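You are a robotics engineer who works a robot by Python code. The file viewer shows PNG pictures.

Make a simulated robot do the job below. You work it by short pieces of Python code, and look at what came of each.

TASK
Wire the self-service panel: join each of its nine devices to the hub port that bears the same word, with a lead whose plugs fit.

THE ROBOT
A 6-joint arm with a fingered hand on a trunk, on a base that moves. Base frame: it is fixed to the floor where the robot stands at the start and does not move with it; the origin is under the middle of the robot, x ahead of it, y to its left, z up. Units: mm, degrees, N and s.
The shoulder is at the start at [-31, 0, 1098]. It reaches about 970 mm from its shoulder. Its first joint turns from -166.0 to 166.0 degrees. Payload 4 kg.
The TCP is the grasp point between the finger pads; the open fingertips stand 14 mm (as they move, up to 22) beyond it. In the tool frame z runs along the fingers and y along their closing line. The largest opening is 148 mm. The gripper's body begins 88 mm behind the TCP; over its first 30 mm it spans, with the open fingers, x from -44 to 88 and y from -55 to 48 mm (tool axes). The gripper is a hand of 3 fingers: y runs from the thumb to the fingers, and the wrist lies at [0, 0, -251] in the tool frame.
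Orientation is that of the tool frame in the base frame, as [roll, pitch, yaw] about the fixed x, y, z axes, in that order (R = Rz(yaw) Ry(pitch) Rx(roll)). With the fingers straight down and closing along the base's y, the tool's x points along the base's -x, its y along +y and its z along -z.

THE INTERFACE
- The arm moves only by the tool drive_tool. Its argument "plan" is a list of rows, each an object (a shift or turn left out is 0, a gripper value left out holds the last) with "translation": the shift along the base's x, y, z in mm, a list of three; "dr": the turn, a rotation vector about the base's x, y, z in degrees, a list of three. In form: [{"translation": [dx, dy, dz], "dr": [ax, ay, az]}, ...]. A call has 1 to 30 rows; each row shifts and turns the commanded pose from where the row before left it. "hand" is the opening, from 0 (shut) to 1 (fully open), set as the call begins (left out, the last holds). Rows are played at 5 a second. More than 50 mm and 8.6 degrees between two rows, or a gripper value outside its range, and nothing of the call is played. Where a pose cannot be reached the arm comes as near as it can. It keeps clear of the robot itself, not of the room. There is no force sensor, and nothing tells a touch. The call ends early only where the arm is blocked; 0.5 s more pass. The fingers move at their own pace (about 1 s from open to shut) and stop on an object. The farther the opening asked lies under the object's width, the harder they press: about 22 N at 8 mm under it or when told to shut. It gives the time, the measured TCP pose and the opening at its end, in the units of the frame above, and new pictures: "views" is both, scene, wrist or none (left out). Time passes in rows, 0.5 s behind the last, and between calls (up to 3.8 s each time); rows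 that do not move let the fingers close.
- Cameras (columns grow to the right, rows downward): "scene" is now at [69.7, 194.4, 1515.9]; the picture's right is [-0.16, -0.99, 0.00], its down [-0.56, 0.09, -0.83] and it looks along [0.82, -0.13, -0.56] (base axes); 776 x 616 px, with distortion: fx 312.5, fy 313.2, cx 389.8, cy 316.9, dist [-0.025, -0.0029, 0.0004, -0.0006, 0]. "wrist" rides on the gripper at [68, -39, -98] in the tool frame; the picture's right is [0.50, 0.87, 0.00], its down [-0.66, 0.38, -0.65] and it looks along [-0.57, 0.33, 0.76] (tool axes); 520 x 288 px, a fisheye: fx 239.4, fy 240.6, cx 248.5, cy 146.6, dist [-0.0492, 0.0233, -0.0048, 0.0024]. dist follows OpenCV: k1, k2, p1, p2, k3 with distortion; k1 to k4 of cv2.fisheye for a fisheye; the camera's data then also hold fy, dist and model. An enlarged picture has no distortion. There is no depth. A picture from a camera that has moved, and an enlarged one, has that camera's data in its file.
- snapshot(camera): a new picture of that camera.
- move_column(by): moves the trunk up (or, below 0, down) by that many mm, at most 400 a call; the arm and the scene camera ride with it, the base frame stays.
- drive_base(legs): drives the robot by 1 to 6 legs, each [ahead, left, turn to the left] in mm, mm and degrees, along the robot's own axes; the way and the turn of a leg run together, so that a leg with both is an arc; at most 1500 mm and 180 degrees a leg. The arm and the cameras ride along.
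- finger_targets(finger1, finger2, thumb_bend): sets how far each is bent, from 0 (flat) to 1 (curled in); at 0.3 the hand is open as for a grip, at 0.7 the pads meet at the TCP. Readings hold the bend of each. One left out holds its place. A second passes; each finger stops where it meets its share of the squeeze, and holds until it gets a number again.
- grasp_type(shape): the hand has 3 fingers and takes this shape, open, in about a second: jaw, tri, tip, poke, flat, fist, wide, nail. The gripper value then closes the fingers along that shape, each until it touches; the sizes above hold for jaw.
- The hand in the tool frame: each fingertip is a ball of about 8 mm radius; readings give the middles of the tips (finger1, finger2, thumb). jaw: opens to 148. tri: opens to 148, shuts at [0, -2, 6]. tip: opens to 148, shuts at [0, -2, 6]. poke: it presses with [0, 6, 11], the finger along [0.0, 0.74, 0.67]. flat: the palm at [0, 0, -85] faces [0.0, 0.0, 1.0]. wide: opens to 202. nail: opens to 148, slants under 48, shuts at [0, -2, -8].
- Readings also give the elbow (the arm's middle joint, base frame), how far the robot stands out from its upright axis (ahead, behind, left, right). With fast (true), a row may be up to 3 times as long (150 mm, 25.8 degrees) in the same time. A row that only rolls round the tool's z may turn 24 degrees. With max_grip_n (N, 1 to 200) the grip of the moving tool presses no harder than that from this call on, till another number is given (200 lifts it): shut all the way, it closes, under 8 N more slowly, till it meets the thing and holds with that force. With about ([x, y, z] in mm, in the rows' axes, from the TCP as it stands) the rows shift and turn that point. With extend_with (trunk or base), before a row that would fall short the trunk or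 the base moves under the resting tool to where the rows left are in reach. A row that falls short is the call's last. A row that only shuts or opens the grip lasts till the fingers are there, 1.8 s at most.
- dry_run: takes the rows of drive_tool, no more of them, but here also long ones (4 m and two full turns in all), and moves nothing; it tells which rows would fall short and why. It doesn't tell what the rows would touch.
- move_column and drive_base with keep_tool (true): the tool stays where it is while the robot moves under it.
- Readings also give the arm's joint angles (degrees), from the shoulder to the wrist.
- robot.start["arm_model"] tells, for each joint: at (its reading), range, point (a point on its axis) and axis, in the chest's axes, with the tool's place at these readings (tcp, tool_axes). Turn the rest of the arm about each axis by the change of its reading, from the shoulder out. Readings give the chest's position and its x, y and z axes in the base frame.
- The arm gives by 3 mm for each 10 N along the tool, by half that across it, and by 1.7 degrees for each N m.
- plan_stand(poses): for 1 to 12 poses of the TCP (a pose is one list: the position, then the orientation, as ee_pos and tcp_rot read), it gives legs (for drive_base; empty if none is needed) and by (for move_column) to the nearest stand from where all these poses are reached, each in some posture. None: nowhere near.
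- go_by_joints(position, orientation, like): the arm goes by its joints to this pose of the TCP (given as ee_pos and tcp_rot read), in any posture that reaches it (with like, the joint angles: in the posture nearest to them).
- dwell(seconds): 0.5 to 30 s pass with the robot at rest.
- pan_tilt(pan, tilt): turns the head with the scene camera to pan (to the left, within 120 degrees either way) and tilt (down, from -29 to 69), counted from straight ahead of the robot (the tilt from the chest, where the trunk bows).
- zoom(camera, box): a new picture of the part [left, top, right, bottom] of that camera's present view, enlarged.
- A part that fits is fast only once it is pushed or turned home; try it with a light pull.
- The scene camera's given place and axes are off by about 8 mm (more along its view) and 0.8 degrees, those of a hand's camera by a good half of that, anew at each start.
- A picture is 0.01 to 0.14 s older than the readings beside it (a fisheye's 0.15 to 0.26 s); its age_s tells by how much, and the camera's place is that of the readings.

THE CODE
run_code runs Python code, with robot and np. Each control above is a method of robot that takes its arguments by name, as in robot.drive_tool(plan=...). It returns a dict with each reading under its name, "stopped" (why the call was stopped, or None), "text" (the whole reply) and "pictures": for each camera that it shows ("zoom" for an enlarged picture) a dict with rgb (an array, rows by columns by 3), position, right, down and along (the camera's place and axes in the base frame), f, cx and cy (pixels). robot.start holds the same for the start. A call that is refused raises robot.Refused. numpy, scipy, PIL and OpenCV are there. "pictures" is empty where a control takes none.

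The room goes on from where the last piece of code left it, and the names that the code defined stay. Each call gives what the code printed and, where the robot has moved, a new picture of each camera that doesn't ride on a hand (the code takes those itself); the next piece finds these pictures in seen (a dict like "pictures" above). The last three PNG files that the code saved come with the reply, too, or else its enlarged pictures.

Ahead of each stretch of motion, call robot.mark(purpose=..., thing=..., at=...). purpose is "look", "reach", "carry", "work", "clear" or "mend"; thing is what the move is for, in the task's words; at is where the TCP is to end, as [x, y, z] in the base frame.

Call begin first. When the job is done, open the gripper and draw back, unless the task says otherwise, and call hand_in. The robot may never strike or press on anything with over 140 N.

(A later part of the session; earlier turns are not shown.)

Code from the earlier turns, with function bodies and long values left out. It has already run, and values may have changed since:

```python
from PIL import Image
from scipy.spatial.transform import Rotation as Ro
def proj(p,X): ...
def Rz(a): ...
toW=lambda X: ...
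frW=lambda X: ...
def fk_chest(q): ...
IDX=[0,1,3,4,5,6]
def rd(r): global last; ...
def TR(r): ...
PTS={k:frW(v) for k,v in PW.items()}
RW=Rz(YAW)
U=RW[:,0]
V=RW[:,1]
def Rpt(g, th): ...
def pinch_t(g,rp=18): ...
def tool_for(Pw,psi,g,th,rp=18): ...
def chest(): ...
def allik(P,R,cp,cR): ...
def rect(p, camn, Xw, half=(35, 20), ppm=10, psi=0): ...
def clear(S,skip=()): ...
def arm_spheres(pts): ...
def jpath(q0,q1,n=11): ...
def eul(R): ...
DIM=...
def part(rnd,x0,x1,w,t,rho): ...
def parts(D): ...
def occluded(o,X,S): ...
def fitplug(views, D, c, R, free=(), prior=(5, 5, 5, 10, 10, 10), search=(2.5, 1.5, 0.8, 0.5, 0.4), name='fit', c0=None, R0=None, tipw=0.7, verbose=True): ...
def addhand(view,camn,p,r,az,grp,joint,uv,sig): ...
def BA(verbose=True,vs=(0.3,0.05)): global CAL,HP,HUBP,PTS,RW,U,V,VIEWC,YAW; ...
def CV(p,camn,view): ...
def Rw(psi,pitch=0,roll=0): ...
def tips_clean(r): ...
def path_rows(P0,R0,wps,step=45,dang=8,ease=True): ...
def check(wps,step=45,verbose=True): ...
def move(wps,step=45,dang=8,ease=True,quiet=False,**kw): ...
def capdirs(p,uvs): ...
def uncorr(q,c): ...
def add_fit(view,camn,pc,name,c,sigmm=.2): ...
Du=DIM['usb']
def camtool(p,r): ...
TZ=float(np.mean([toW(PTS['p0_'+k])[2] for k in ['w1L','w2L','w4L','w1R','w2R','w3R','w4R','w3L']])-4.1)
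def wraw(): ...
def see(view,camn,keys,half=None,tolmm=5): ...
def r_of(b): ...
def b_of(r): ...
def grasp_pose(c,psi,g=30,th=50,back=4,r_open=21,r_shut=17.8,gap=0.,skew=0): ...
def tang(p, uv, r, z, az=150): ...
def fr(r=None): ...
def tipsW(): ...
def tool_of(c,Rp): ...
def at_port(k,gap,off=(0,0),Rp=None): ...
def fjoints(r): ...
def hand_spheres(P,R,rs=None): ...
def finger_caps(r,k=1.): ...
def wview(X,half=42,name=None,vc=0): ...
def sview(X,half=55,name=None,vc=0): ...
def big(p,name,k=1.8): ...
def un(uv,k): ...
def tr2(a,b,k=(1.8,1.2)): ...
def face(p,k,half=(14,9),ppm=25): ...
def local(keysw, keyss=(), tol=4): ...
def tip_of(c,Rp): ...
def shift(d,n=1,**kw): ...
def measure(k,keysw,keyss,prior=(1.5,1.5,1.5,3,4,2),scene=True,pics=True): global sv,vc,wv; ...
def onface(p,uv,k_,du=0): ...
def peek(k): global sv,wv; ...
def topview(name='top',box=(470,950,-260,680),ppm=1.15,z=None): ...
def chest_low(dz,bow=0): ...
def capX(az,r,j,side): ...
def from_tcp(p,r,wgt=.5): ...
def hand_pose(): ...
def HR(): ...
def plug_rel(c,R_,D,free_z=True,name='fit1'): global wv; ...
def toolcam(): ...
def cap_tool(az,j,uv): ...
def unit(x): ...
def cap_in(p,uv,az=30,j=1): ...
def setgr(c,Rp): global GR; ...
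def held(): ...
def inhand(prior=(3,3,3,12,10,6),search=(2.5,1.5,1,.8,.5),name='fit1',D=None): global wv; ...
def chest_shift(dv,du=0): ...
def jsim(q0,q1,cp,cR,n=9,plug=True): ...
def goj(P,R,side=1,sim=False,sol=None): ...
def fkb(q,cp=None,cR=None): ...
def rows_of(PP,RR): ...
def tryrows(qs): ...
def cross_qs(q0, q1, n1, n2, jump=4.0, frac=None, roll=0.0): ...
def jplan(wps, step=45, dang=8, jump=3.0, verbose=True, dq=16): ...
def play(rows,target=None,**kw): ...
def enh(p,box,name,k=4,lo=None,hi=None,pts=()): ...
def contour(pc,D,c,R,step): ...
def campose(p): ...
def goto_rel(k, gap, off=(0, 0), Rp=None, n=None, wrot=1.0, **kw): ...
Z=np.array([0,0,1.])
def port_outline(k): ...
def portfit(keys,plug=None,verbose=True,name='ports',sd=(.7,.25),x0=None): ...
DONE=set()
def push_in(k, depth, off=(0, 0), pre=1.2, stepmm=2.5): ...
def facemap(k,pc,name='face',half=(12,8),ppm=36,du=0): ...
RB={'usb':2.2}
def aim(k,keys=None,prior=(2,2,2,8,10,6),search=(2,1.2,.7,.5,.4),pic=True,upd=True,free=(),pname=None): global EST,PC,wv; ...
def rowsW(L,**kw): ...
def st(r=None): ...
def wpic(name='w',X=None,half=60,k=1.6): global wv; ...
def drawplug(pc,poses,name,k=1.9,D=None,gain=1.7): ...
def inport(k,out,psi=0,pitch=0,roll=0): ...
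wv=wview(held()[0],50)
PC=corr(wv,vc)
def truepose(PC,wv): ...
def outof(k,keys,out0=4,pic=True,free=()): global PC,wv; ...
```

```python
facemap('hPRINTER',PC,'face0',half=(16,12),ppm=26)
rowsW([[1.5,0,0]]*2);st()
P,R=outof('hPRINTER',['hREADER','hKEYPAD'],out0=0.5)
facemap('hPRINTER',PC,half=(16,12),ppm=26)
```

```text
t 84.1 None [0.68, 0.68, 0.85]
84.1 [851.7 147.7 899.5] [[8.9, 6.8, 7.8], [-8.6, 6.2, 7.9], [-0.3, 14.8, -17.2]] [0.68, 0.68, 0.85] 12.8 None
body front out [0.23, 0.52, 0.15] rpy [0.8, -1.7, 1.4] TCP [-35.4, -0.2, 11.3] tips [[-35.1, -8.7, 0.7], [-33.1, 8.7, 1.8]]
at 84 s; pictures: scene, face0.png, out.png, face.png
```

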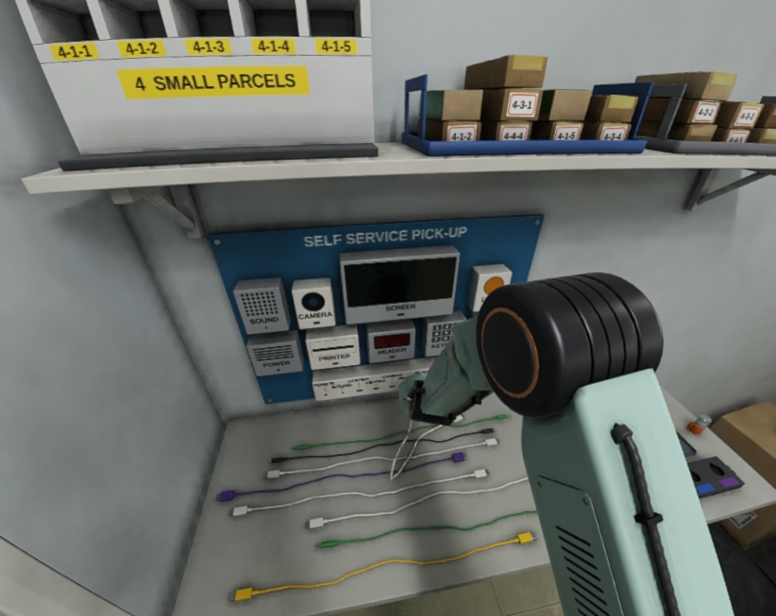

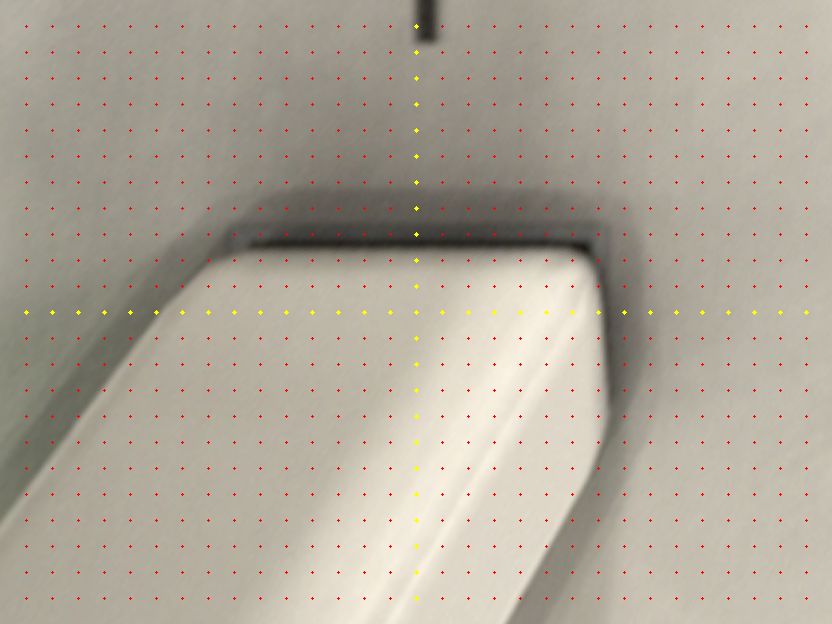

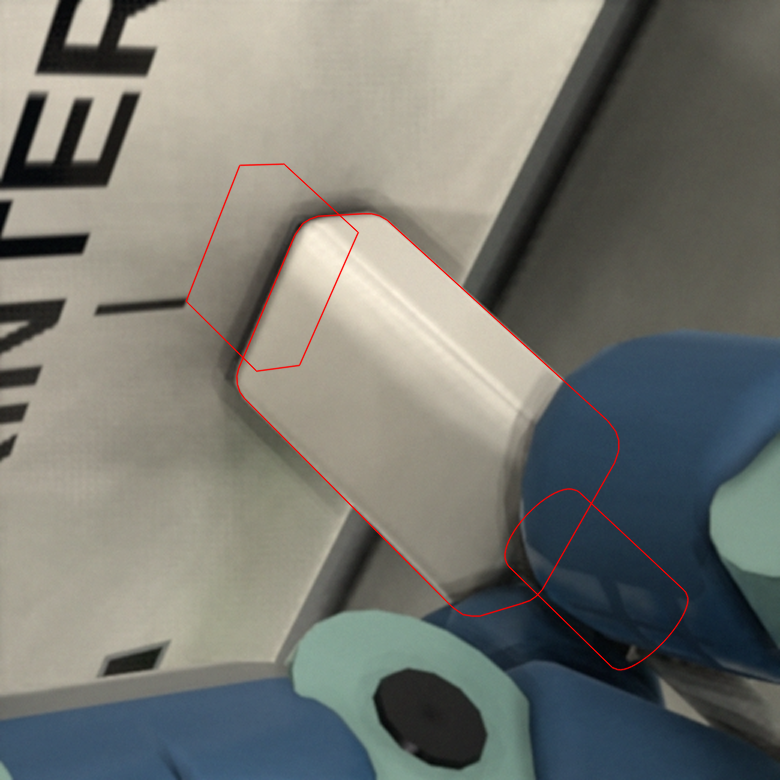

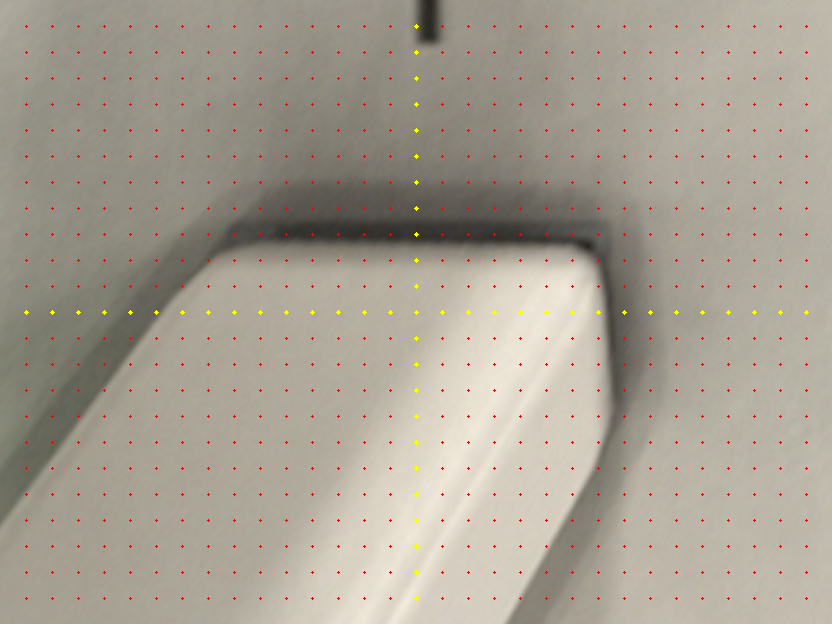

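```python
DONE.add('hPRINTER')
print([k for k in PTS if k.startswith('p0_')])
sv=sview(PTS['p0_g1L'],14);big(sv,'s',1.2)
sv2=sview(PTS['p0_bL'],14);big(sv2,'s2',1.2)
topview()
```

```text
['p0_bL', 'p0_bR', 'p0_g1L', 'p0_g1R', 'p0_g2L', 'p0_pL', 'p0_pR', 'p0_w1L', 'p0_w1R', 'p0_w2L', 'p0_w2R', 'p0_w3L', 'p0_w3R', 'p0_w4L', 'p0_w4R', 'p0_yL', 'p0_yR']
at 84 s; pictures: s.png, s2.png, top.png
```

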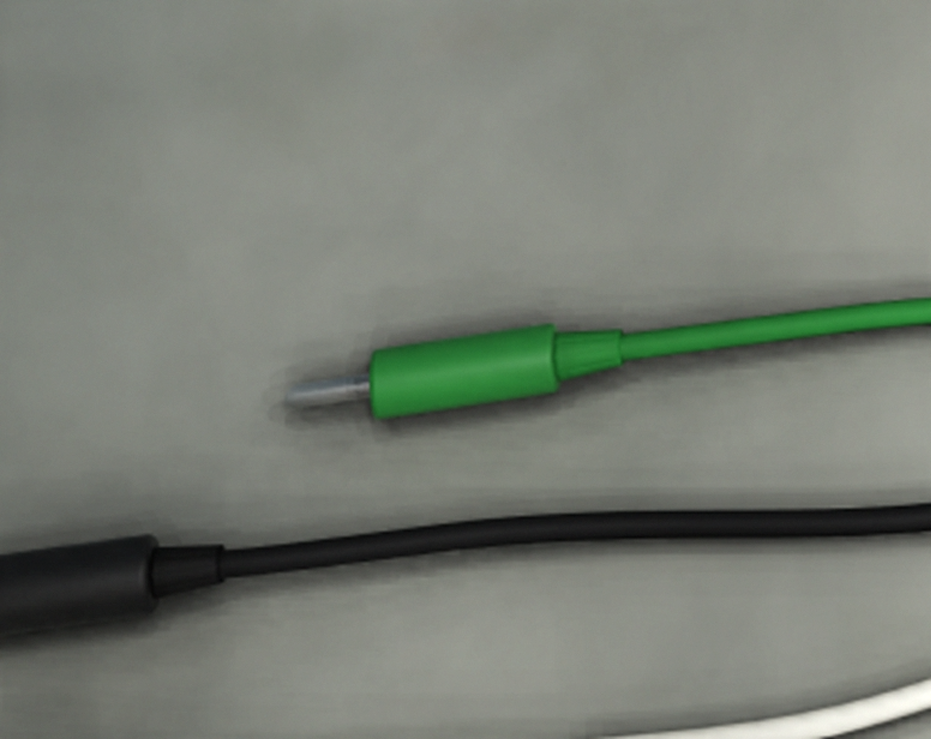

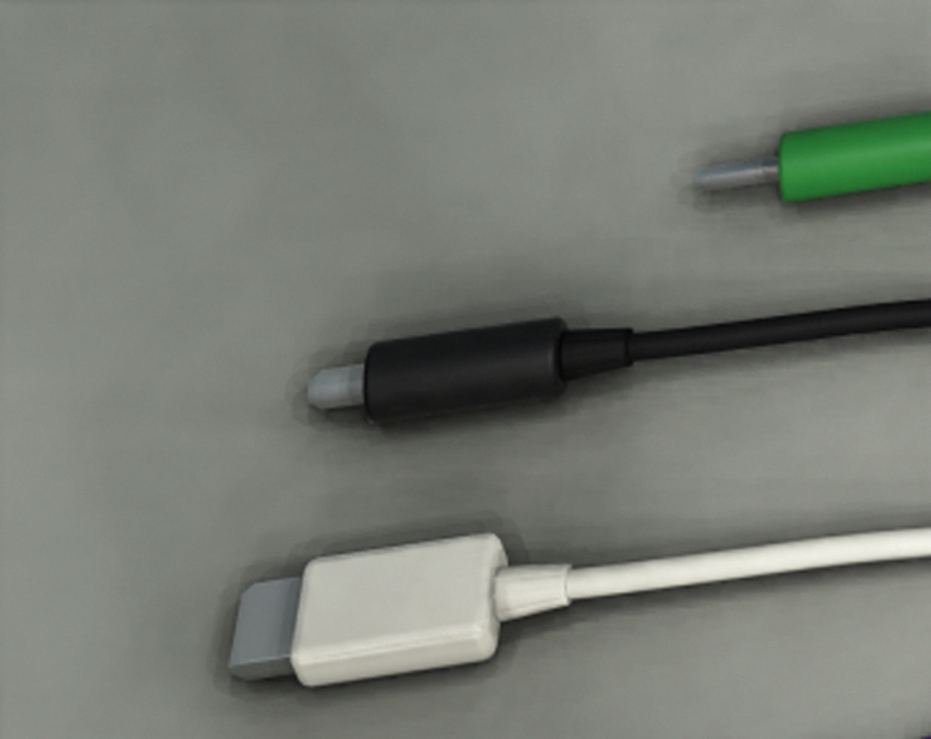

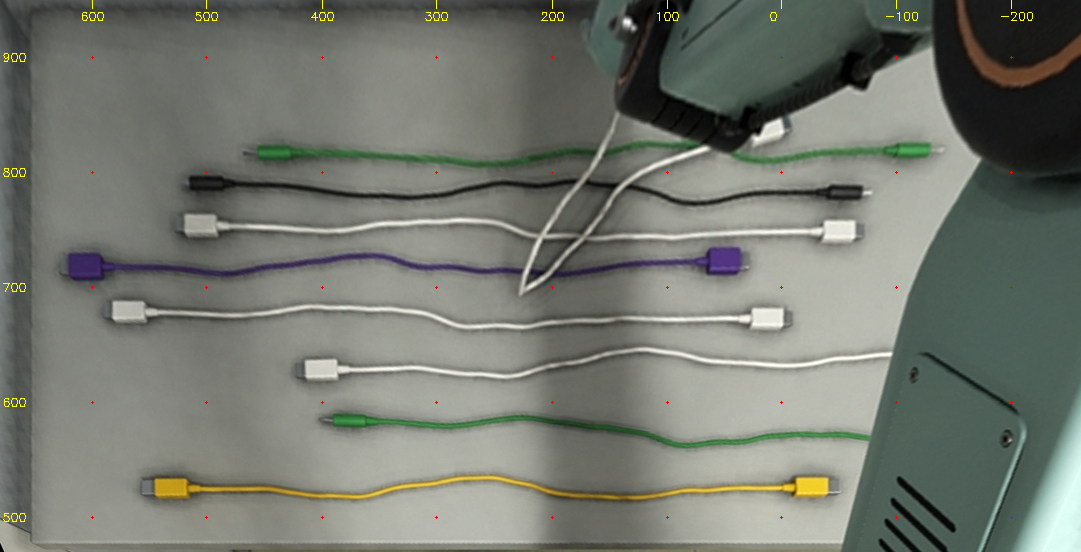

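```python
def onTable(X,D,psi,free=(),half=10,name='fit1',prior=(6,6,.05,.1,.3,10),search=(3,2,1.2,.8,.5),pic=True):
    global sv
    X=np.array(X,float);X[2]=TZ+D['t']/2;sv=sview(X,half)
    c,R,D2=fitplug([(sv,None)],D,X,Rw(psi),free=free,prior=prior,search=search,name=name if pic else None,tipw=.7)
    return c,R,D2
Dj=dict(DIM['jack'],w=9.5,t=9.5,L=27,Lt=13,cut=1.5,rho=.3);c,R,D2=onTable(PTS['p0_g1L'],Dj,90,free=('L','w'),name='fit1')
Dd=dict(DIM['dc'],w=11,t=11,L=28,Lt=9,cut=2,rho=.3);c,R,D3=onTable(PTS['p0_bL'],Dd,90,free=('L','w'),name='fit2')
c,R,D4=onTable(PTS['p0_w2L'],Du,90,free=('L','w','t'),name='fit3')
```

```text
fit c [816.0, 440.83, 783.67] rpy [0.0, 0.0, 90.1] {'L': 27.64, 'w': 10.14} n [127] sd [0.06, 0.11, 0.05, 0.3, 0.11, 0.32]
fit c [787.65, 499.08, 784.42] rpy [-0.0, -0.0, 88.8] {'L': 27.49, 'w': 13.3} n [122] sd [0.07, 0.1, 0.05, 0.29, 0.11, 0.39]
fit c [752.87, 504.41, 783.42] rpy [-0.0, -0.0, 89.6] {'L': 27.94, 'w': 16.25, 't': 8.7} n [144] sd [0.05, 0.05, 0.05, 0.29, 0.11, 0.27]
at 84 s; pictures: fit1.png, fit2.png, fit3.png
```

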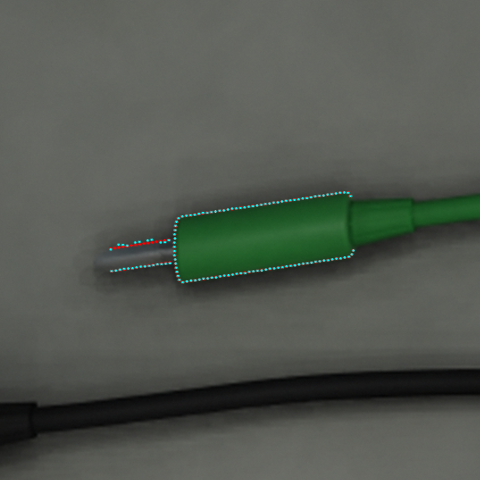

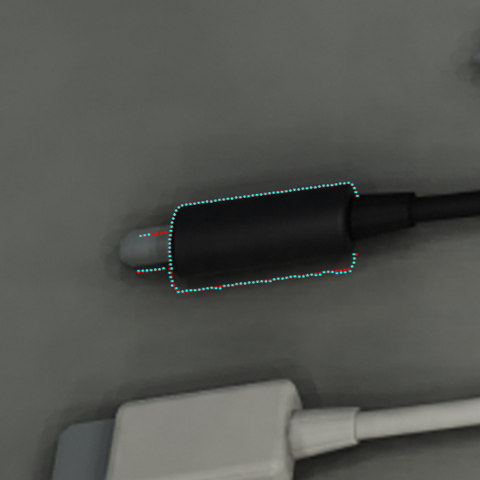

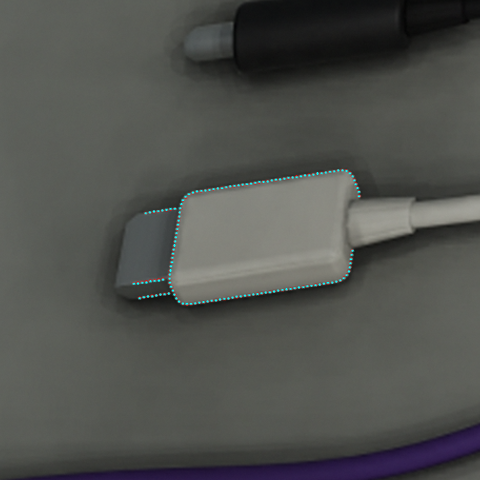

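```python
DIM['jack']=dict(DIM['jack'],L=28,w=10,t=10,Lt=13.5,wt=3.5,tt=3.5,rt=.3,rho=.3,cut=1.8)
DIM['dc']=dict(DIM['dc'],L=28,w=11.6,t=11.6,Lt=9,wt=5.5,tt=5.5,rt=.3,rho=.5,cut=2.2)
H0=9.5
GRIP={'usb':(.644,.70),'jack':(.662,.725),'dc':(.657,.72),'hdmi':(.629,.685),'net':(.644,.70)}
def r_b(b): return 11.8+(0.685-b)*174.4
def pick_pose(c,psi,b,th=48,back=4.,lift=0.,skew=0):
    R=RW@Rz(psi+skew)@Rpt(-90,th);cw=toW(c);Pw=np.r_[(cw-Rz(psi)[:,0]*back)[:2],TZ+H0+lift]
    return frW(Pw)-R@np.array([0,r_b(b)/2,6]),R
cg,Rg,_=onTable(PTS['p0_g1L'],DIM['jack'],90,pic=False)
RS=(15.8,15.8,-15)
P0,R0=TR(last)
hov=pick_pose(cg,90.1,.662,lift=14,skew=-12);pre=pick_pose(cg-V*25-U*12,90.1,.662,lift=65,skew=-20)
rows=jplan([(P0-U*25+Z*25,R0,1),(*tool_for([745,270,915],32,-90,32),-1),(*pre,-1),(*hov,-1)])
```

```text
fit c [815.83, 440.64, 783.92] rpy [0.0, -0.0, 90.1] {} n [131] sd [0.06, 0.08, 0.05, 0.3, 0.11, 0.32]
rows 15 clear {'hub': -12.2, 'low': 12.2, 'wall': 36.3, 'table': 14.8} q [[-6, 31, 113, -159, 21, -11], [-6, 26, 118, -158, 21, -12], [-13, 21, 118, -108, -8, -88], [-14, 44, 93, -94, -36, -131], [-14, 54, 81, -103, -41, -128]]
path [[852, 148, 900], [821, 155, 935], [789, 190, 926], [759, 247, 922], [743, 289, 923], [753, 333, 912], [781, 382, 887], [814, 432, 833]]
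dry: every row is in reach
at 84 s; pictures: scene, 820_zoom.png
```

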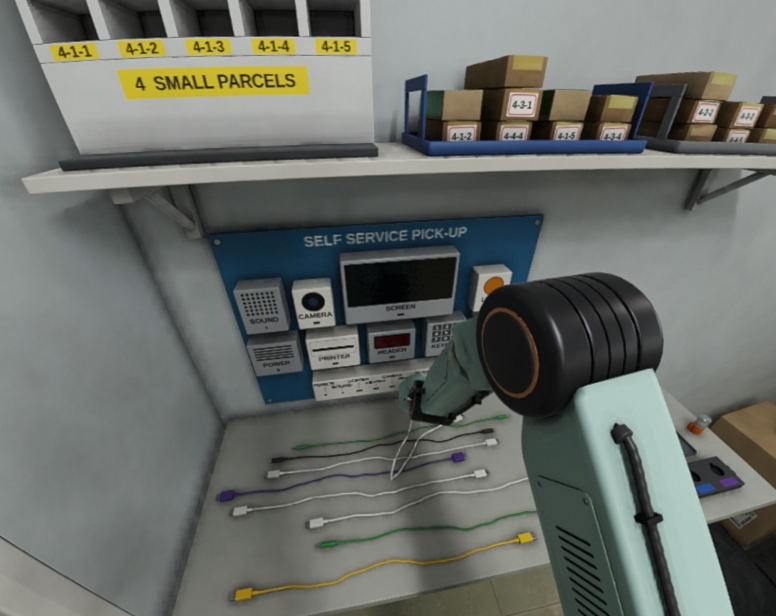

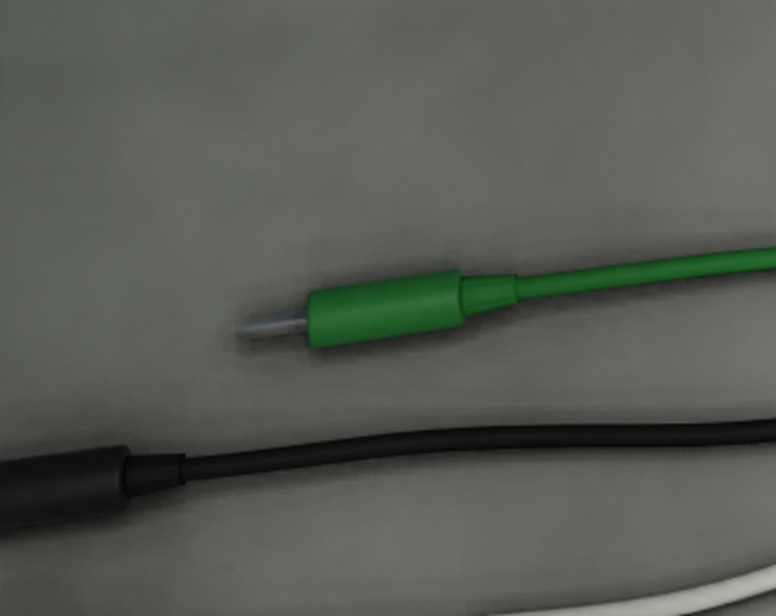

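```python
def hand_spheres(P,R,rs=None):
    S=[];rs=RS if rs is None else rs
    for az,r in zip((30,150,-90),rs):
        e=np.array([np.cos(np.radians(az)),np.sin(np.radians(az)),0]);J=[e*a+[0,0,b] for a,b in fjoints(r)]
        for a,b,ra,rb in [(J[0],J[1],9.5,11),(J[1],J[2],11,12),(J[2],J[3],12,12)]:
            for s in (0,.5): S.append([*(a+(b-a)*s),ra+(rb-ra)*s])
        S.append([*(e*32-np.array([0,0,103])),17])
    S+= [[0,0,-120,40],[0,0,-150,38],[0,0,-180,40],[0,0,-215,45],[0,0,-251,52],[75,-42,-104,16],[55,-32,-112,10],[65,-38,-128,6]]
    S=np.array(S);return np.c_[toW(S[:,:3]@R.T+P),S[:,3]]
cp,cR=chest()
for th in (30,33,36,40):
    for sk in (0,4):
        P,R=pick_pose(cg,90.1,.662,th=th,skew=sk);qs=[q for q in allik(P,R,cp,cR) if q[5]<0];pts=fk_chest(qs[0])[2]@cR.T+cp
        print(th,sk,{k:v for k,v in clear(np.r_[hand_spheres(P,R),arm_spheres(pts)]).items() if v<40},np.round(qs[0][IDX]))
sv=sview(frW([888,385,900]),30);print(onface);big(sv,'s',1)
for v in (390,396):
    print(v,proj(sv,frW([[888.2,v,870],[888.2,v,940]])).round())
```

```text
30 0 {'hub': 9.5, 'low': 20.5, 'wall': 30.1, 'table': 0.7} [ -19.   58.   65. -142.  -45.  -97.]
30 4 {'hub': 13.0, 'low': 12.0, 'wall': 29.5, 'table': 0.7} [ -18.   59.   62. -144.  -48.  -99.]
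33 0 {'hub': 3.9, 'low': 20.4, 'wall': 30.1, 'table': 0.7} [ -18.   58.   66. -137.  -45. -102.]
33 4 {'hub': 6.1, 'low': 11.1, 'wall': 29.1, 'table': 0.7} [ -17.   59.   63. -139.  -48. -104.]
36 0 {'hub': 0.5, 'low': 20.4, 'wall': 30.1, 'table': 0.7} [ -17.   58.   67. -132.  -45. -107.]
36 4 {'hub': 0.1, 'low': 10.3, 'wall': 28.6, 'table': 0.7} [ -16.   60.   64. -135.  -49. -108.]
40 0 {'hub': -7.7, 'low': 20.4, 'wall': 30.1, 'table': 0.7} [ -15.   59.   68. -126.  -47. -113.]
40 4 {'hub': -2.4, 'low': 9.3, 'wall': 28.0, 'table': 0.7} [ -15.   60.   64. -129.  -51. -113.]
<function onface at 0x7f3f360c49a0>
390 [[384. 409.]
 [335. 169.]]
396 [[354. 413.]
 [304. 172.]]
at 84 s; pictures: s.png
```

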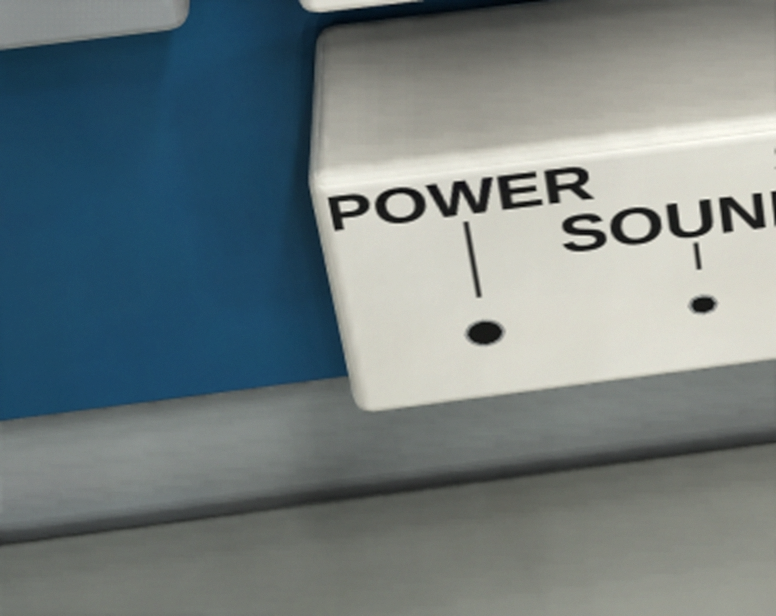

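```python
hov=pick_pose(cg,90.1,.662,th=31,lift=14,skew=0);pre=pick_pose(cg-V*12-U*42,90.1,.662,th=31,lift=55,skew=-12)
wps=[(P0-U*25+Z*25,R0,1),(*tool_for([745,275,915],32,-90,30),-1),(*pre,-1),(*hov,-1)]
rows=jplan(wps)
```

```text
rows 16 clear {'hub': 7.5, 'low': 20.4, 'wall': 30.1, 'table': 14.8} q [[-6, 31, 113, -159, 21, -11], [-6, 26, 118, -158, 21, -12], [-14, 21, 116, -131, -9, -65], [-20, 43, 87, -134, -33, -96], [-18, 56, 66, -141, -45, -98]]
path [[852, 148, 900], [822, 157, 933], [796, 194, 927], [765, 247, 923], [743, 289, 924], [740, 332, 914], [753, 381, 889], [778, 433, 847], [816, 440, 812]]
dry: every row is in reach
at 84 s; pictures: scene
```

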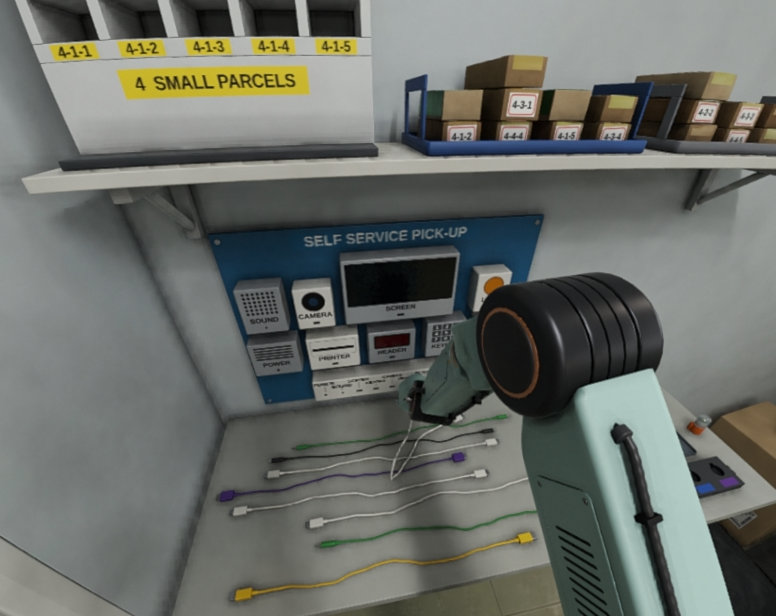

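```python
robot.mark(purpose='clear',thing='white USB plug in hub port PRINTER',at=(P0-U*25+Z*25).tolist())
r=rd(robot.finger_targets(finger1=0.655,finger2=0.655));st()
P,R=outof('hPRINTER',['hREADER','hKEYPAD'],out0=0.3)
robot.mark(purpose='reach',thing='green jack lead, left plug',at=pick_pose(cg,90.1,.662,th=31)[0].tolist())
rows=jplan(wps,verbose=False);print(robot.dry_run(plan=rows)['text'][:80])
```

```text
85.4 [859.9 148.8 901.7] [[16.0, 11.0, 6.3], [-15.0, 7.3, 7.0], [-0.7, 13.9, -17.6]] [0.64, 0.65, 0.84] 14.8 None
body front out [0.11, 0.42, -0.03] rpy [0.8, -0.4, -0.1] TCP [-27.6, -0.5, 10.5] tips [[-31.7, -15.7, -2.5], [-26.0, 14.9, 1.0]]
every row is in reach
fingertips at the last pose, as now bent (base frame): [[8
at 85 s; pictures: scene, out.png
```

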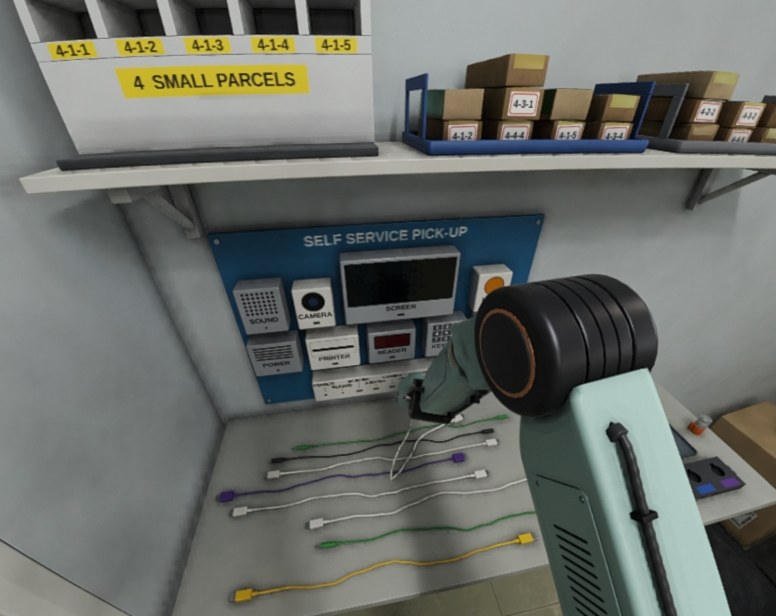

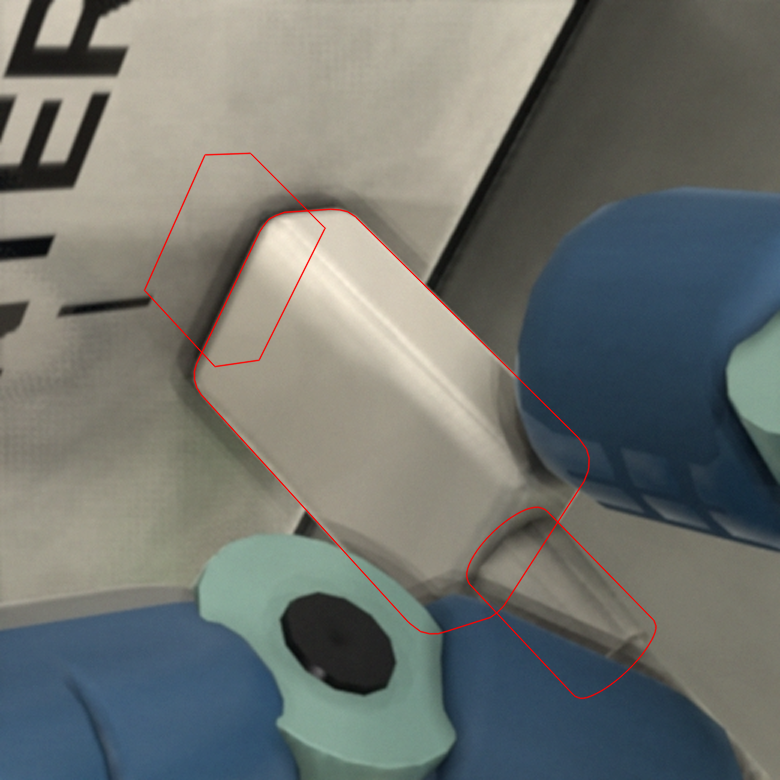

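```python
RS=(17,17,-15)
hov=pick_pose(cg,90.1,.655,th=31,lift=14,skew=0);wps[-1]=(*hov,-1);rows=jplan(wps,verbose=False)
r=play(rows,hov)
CUR='jack';DD=DIM['jack']
def hover_fit(c,R_,D,free=(),zsd=3,name='fit1'):
    global wv
    wv=wview(c+R_[:,0]*4,45);FS=finger_caps(HR(),.95)
    c2,R2,D2=fitplug([(wv,FS)],D,c,R_,prior=(5,5,zsd,.5,.5,5),name=name,search=(2.5,1.5,1,.8,.5),free=free,tipw=.8)
    P,R=hand_pose();T=(np.array(last['fingertips'])@R.T+P-c2)@R2;print('tips in plug',np.round(T[:2],1).tolist(),'seen - expected',toW(c2-c).round(1).tolist())
    return c2,R2
c2,R2=hover_fit(cg,Rg,DD);big(wv,'w',1.5)
```

```text
t 89.1 at [817.2 439.  810. ] err [ 1.3 -1.8 -1.9] [0.1, 0.1, -0.33] q [ -18.   56.   67. -141.  -45.  -98.] bend [0.65, 0.65, 0.86]
fit c [818.25, 440.11, 788.15] rpy [0.0, -0.0, 90.1] {} n [82] sd [0.56, 0.36, 1.0, 0.49, 0.5, 0.4]
tips in plug [[-5.7, -13.9, 11.4], [-4.2, 16.0, 12.2]] seen - expected [2.4, -0.5, 4.2]
at 89 s; pictures: scene, fit1.png, w.png
```

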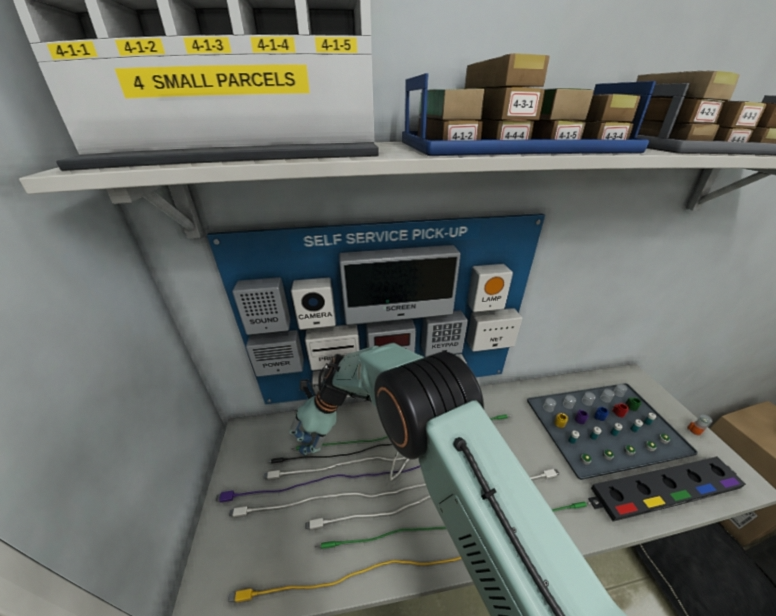

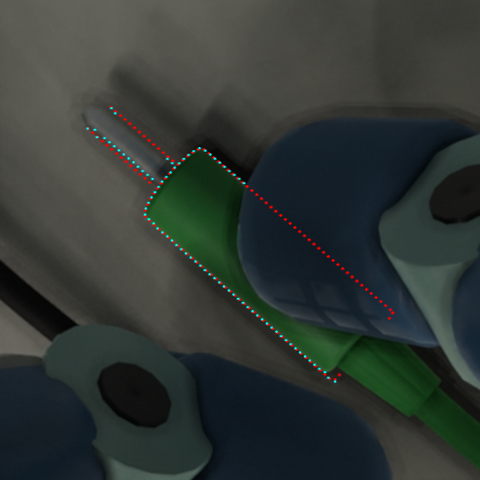

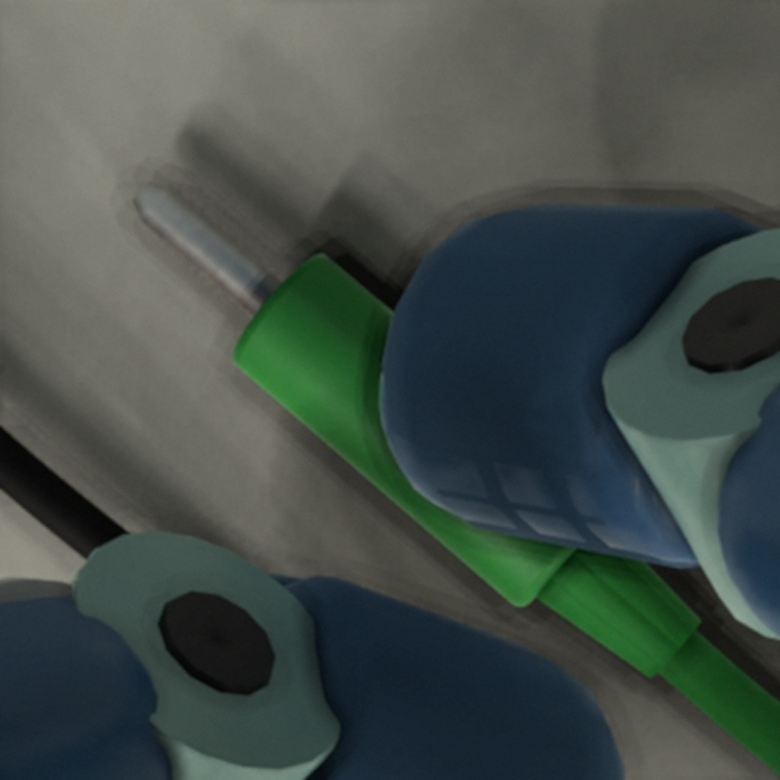

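```python
def cap(uv=(300,117)):
    return cap_tool(30,1,uv)[0]
def seen_on_table(c2,D):
    o=wv['position'];d=c2-o;return o+d*(TZ+D['t']/2-o[2])/d[2]
def descend(c2,R2,D,b,back=4.,pre=1.2,dz=None):
    global CAPB
    ct=seen_on_table(c2,D);P,R=hand_pose();mid=P+R@np.array([0,r_b(b)/2,6]);tg=ct-R2[:,0]*back;tg[2]=TZ+H0-pre;d=tg-mid
    if dz is not None: d[2]=dz
    CAPB=cap();h=d.copy();h[2]=0;rows=[h+Z*d[2]*.35,Z*d[2]*.45,Z*d[2]*.2]
    r=rd(robot.drive_tool(plan=[{'translation':x.tolist()} for x in rows]));print('moved',toW(d).round(1).tolist(),'got',toW(hand_pose()[0]-P).round(1).tolist(),'cap shift',(cap()-CAPB).round(2).tolist(),r['stopped'])
    return ct
ct=descend(c2,R2,DD,.655,dz=-13.5)
c3,R3=hover_fit(c2,R2,DD)
```

```text
moved [-0.9, 1.2, -13.5] got [-1.3, 1.3, -11.8] cap shift [-0.47, -0.27, 0.49] None
fit c [816.63, 440.28, 788.18] rpy [-0.0, 0.0, 88.0] {} n [53] sd [0.7, 0.47, 1.3, 0.49, 0.5, 0.67]
tips in plug [[-3.6, -12.6, 1.0], [-4.6, 15.2, 0.6]] seen - expected [-1.6, 0.2, 0.0]
at 90 s; pictures: scene, fit1.png
```

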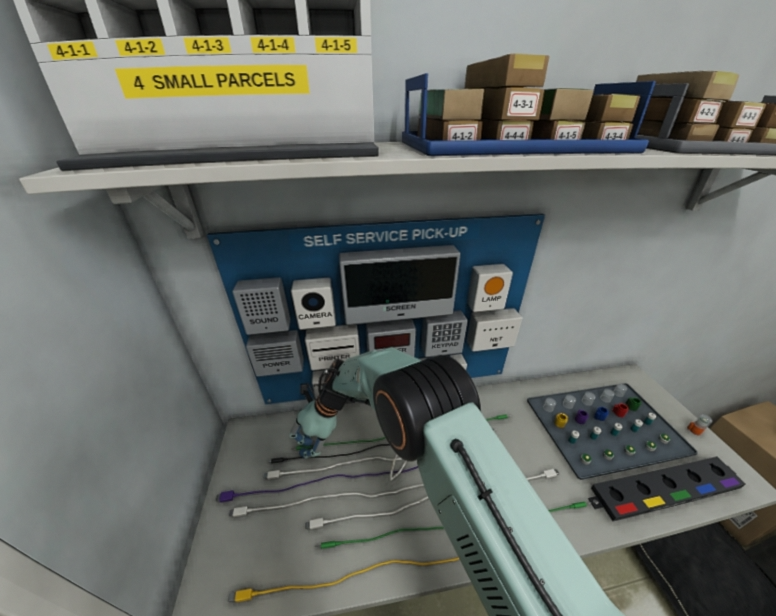

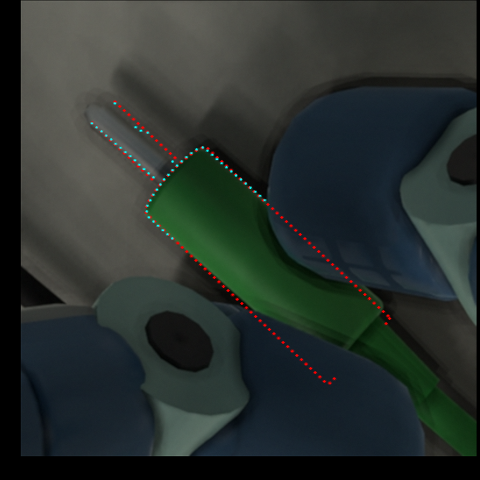

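```python
r=rd(robot.finger_targets(finger1=0.72,finger2=0.72));st()
c3,R3=hover_fit(c3,R3,DD);big(wv,'w',1.5)
```

```text
91.1 [815.7 441.5 798.5] [[9.7, 5.5, 7.4], [-11.0, 6.7, 5.9], [0.1, 14.9, -18.5]] [0.68, 0.67, 0.85] 12.9 None
fit c [816.63, 441.62, 788.75] rpy [-0.0, 0.0, 87.9] {} n [47] sd [0.69, 0.46, 1.19, 0.49, 0.5, 0.68]
tips in plug [[-1.2, -8.9, 0.3], [-3.7, 11.8, 0.9]] seen - expected [-0.0, 1.3, 0.6]
at 91 s; pictures: scene, fit1.png, w.png
```

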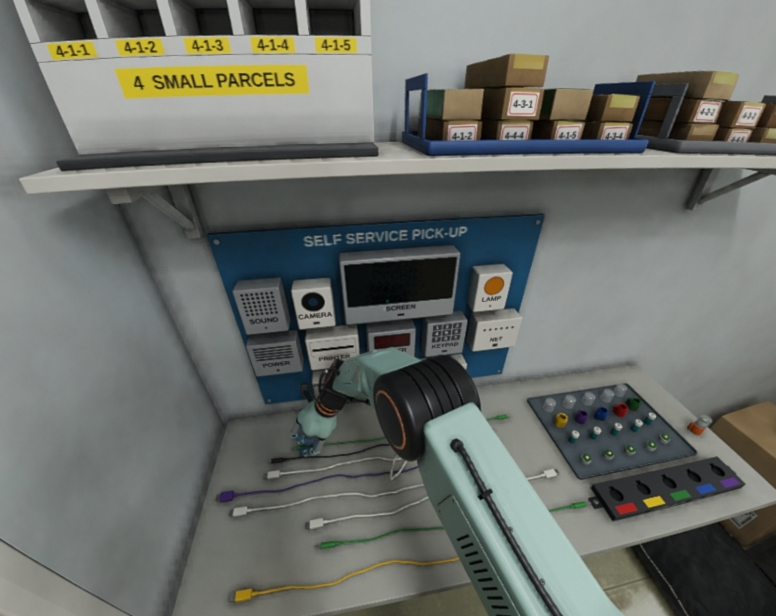

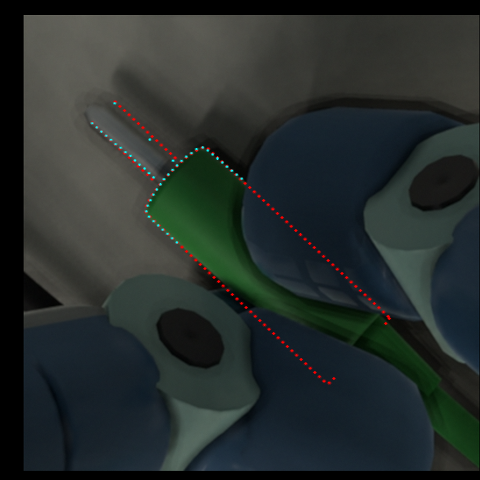

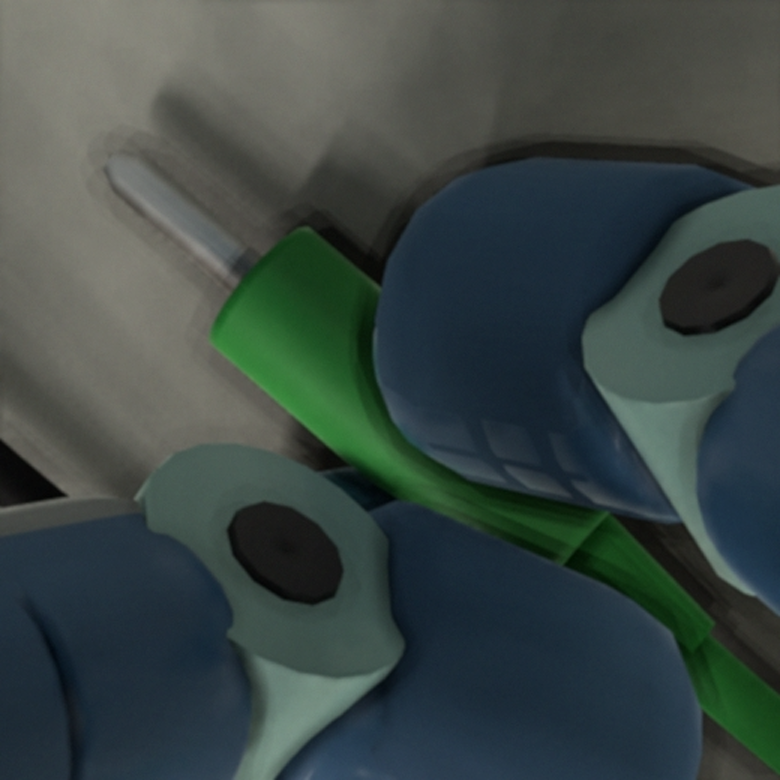

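```python
DD=DIM['jack']=dict(DIM['jack'],w=10.36,t=10.36,wt=3.3,tt=3.3);RB['jack']=.3
def fitheld(prior=(.6,.5,.6,.5,10,4),search=(2,1.2,.7,.5,.4),tipw=.4,name='fit1',free=(),pin=-3):
    global wv
    c,R_=held();wv=wview(c+R_[:,0]*10,45);FS=finger_caps(HR(),.93)
    c2,R2,D2=fitplug([(wv,FS)],DD,c,R_,prior=prior,search=search,tipw=tipw,name=name,free=free)
    P,R=hand_pose();print('tips in plug',np.round((np.array(last['fingertips'])@R.T+P-c2)@R2,1)[:2].tolist(),'change',np.round(R2.T@(c2-c),1).tolist(),np.round(np.degrees(Ro.from_matrix(R_.T@R2).as_rotvec()),1).tolist())
    return c2,R2
setgr(seen_on_table(c3,DD)+Z*-.15,Rw(90.1))
c4,R4=fitheld(prior=(2,2,2,.5,5,5),tipw=.2)
big(wv,'w',1.5)
```

```text
fit c [814.37, 442.7, 784.56] rpy [-0.0, -0.4, 89.9] {} n [52] sd [0.62, 0.4, 1.03, 2.38, 0.61, 1.7]
tips in plug [[-2.6, -11.1, 4.5], [-4.3, 9.6, 5.1]] change [0.4, -0.7, 0.6] [-0.0, -0.4, -0.2]
at 91 s; pictures: fit1.png, w.png
```

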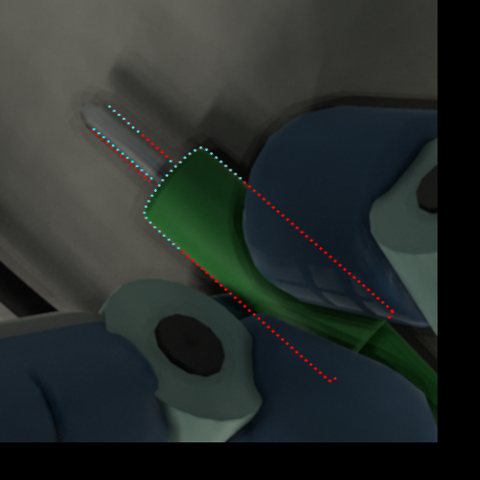

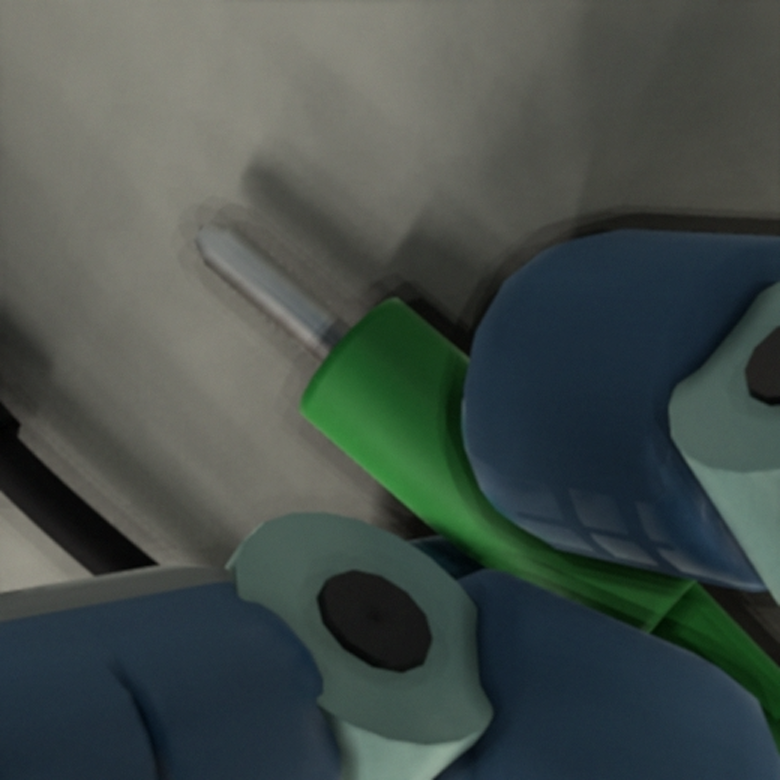

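```python
DD.update(Lt=13.2);setgr(c4,R4);RS=(12,12,-15)
robot.mark(purpose='carry',thing='green jack lead, plug to hub port SOUND',at=at_port('hSOUND',-6)[0].tolist())
P0,R0=TR(last)
w0=(P0+Z*18-U*6,R0);w1=tool_of(frW([775,440,840]),Rw(78,-4))
check([w0,w1]);r=move([w0,w1],step=30)
c5,R5=fitheld(prior=(1.5,1.5,1.5,.5,12,6),tipw=.3)
```

```text
rows 3 ikerr 0.0 clear {'hub': 8.5, 'low': 18.3, 'wall': 30.6, 'table': 0.2} qend [ -20.   43.   88. -125.  -32. -104.] max dq [ 0.  7. 12.  9.  7.  3.] min|q5| 32
t 92.4 at [775.1 437.3 850.5] err [-0.7  0.1 -3. ] [0.2, -0.12, 0.19] q [ -20.   43.   89. -124.  -32. -105.] bend [0.69, 0.68, 0.87]
fit c [773.22, 440.59, 837.93] rpy [-0.1, -0.0, 79.6] {} n [30] sd [0.58, 0.68, 1.24, 4.55, 1.67, 3.17]
tips in plug [[-5.6, -9.9, 2.9], [-6.2, 6.6, 3.3]] change [0.7, 1.1, 0.9] [0.0, 4.2, 1.4]
at 92 s; pictures: scene, fit1.png
```

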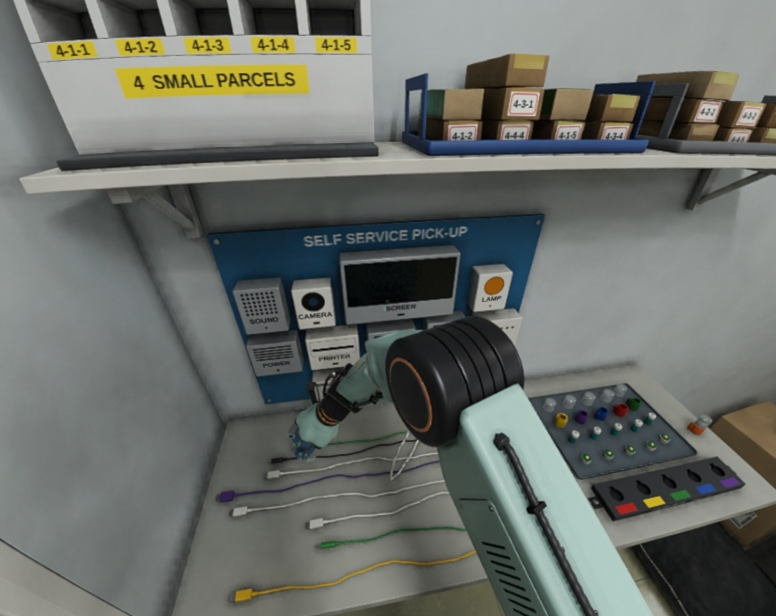

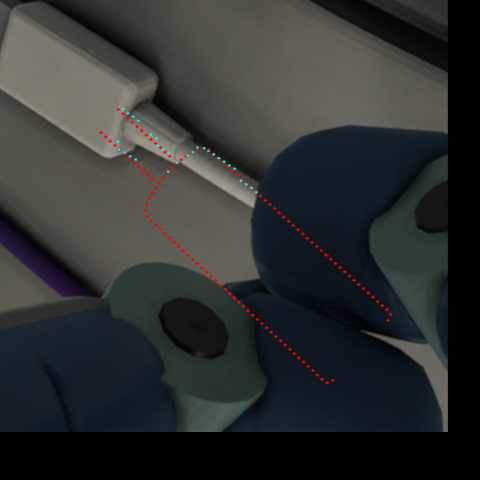

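```python
st();wb=wraw();Image.fromarray(np.clip(wb['rgb']*1.5,0,255).astype(np.uint8)).resize((1040,576)).save('wrist.png')
sv=sview(frW([810,430,785]),45);big(sv,'s',1.1)
```

```text
92.4 [775.1 437.3 850.5] [[7.5, 7.3, 6.8], [-8.9, 7.9, 5.9], [0.2, 13.9, -15.9]] [0.69, 0.68, 0.87] 10.0 None
at 92 s; pictures: wrist.png, s.png
```

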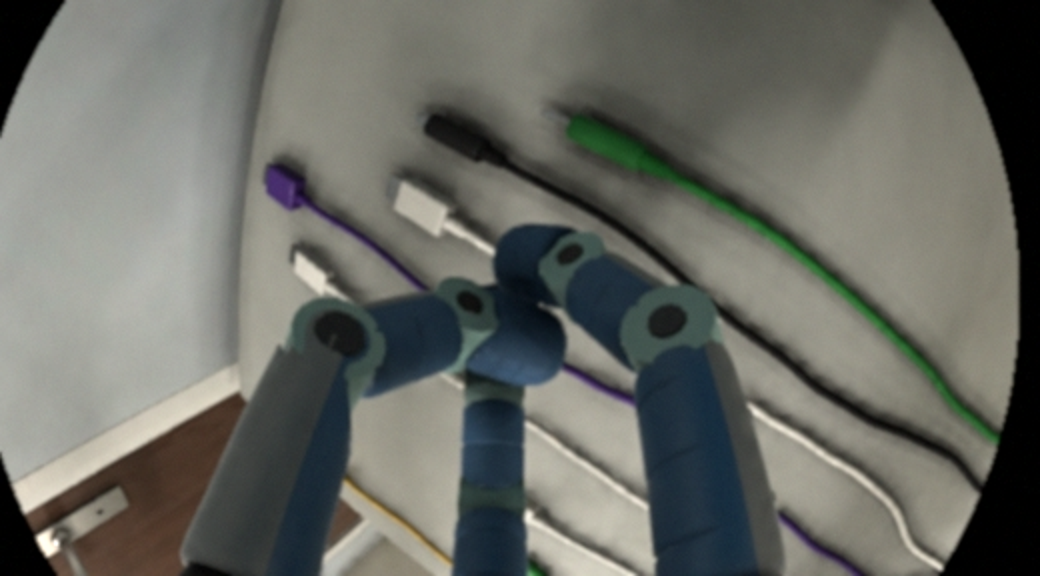

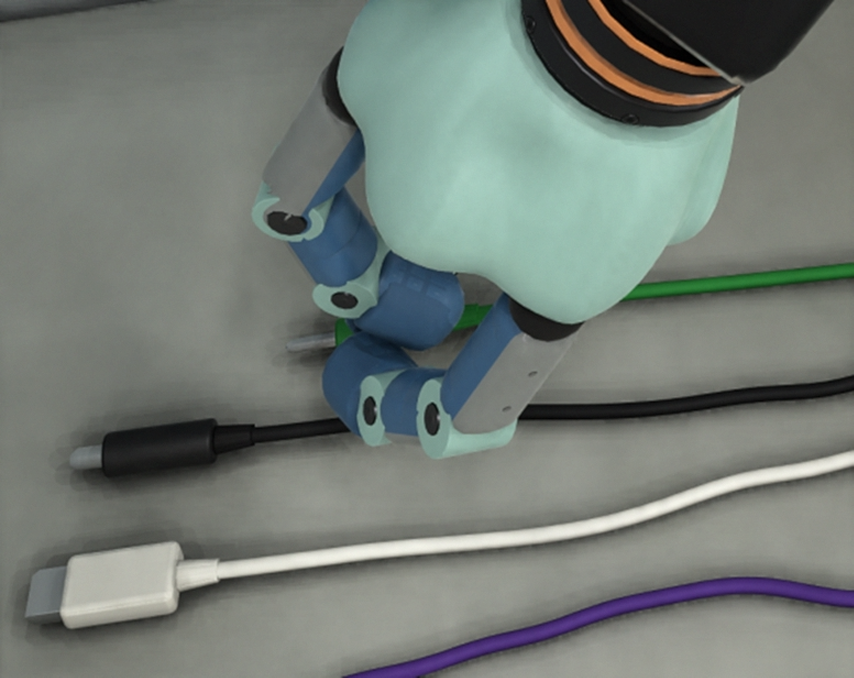

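```python
robot.mark(purpose='mend',thing='green jack lead, left plug',at=pick_pose(cg,90.1,.655,th=31)[0].tolist())
print(cap((285,127)))
r=rd(robot.finger_targets(thumb_bend=0.95));st();print(cap((285,127)))
wb=wraw();Image.fromarray(np.clip(wb['rgb']*1.5,0,255).astype(np.uint8)).resize((1040,576)).save('wrist.png')
sv=sview(np.array(last['ee_pos'])+Z*15,25);big(sv,'s',1.1)
```

```text
[ 26.3   5.3 -10.4]
93.3 [775.3 437.4 850.4] [[7.5, 7.3, 6.8], [-8.9, 7.9, 5.9], [0.8, 25.8, -32.7]] [0.69, 0.68, 0.97] 29.4 None
[ 26.3   5.3 -10.4]
at 93 s; pictures: scene, wrist.png, s.png
```

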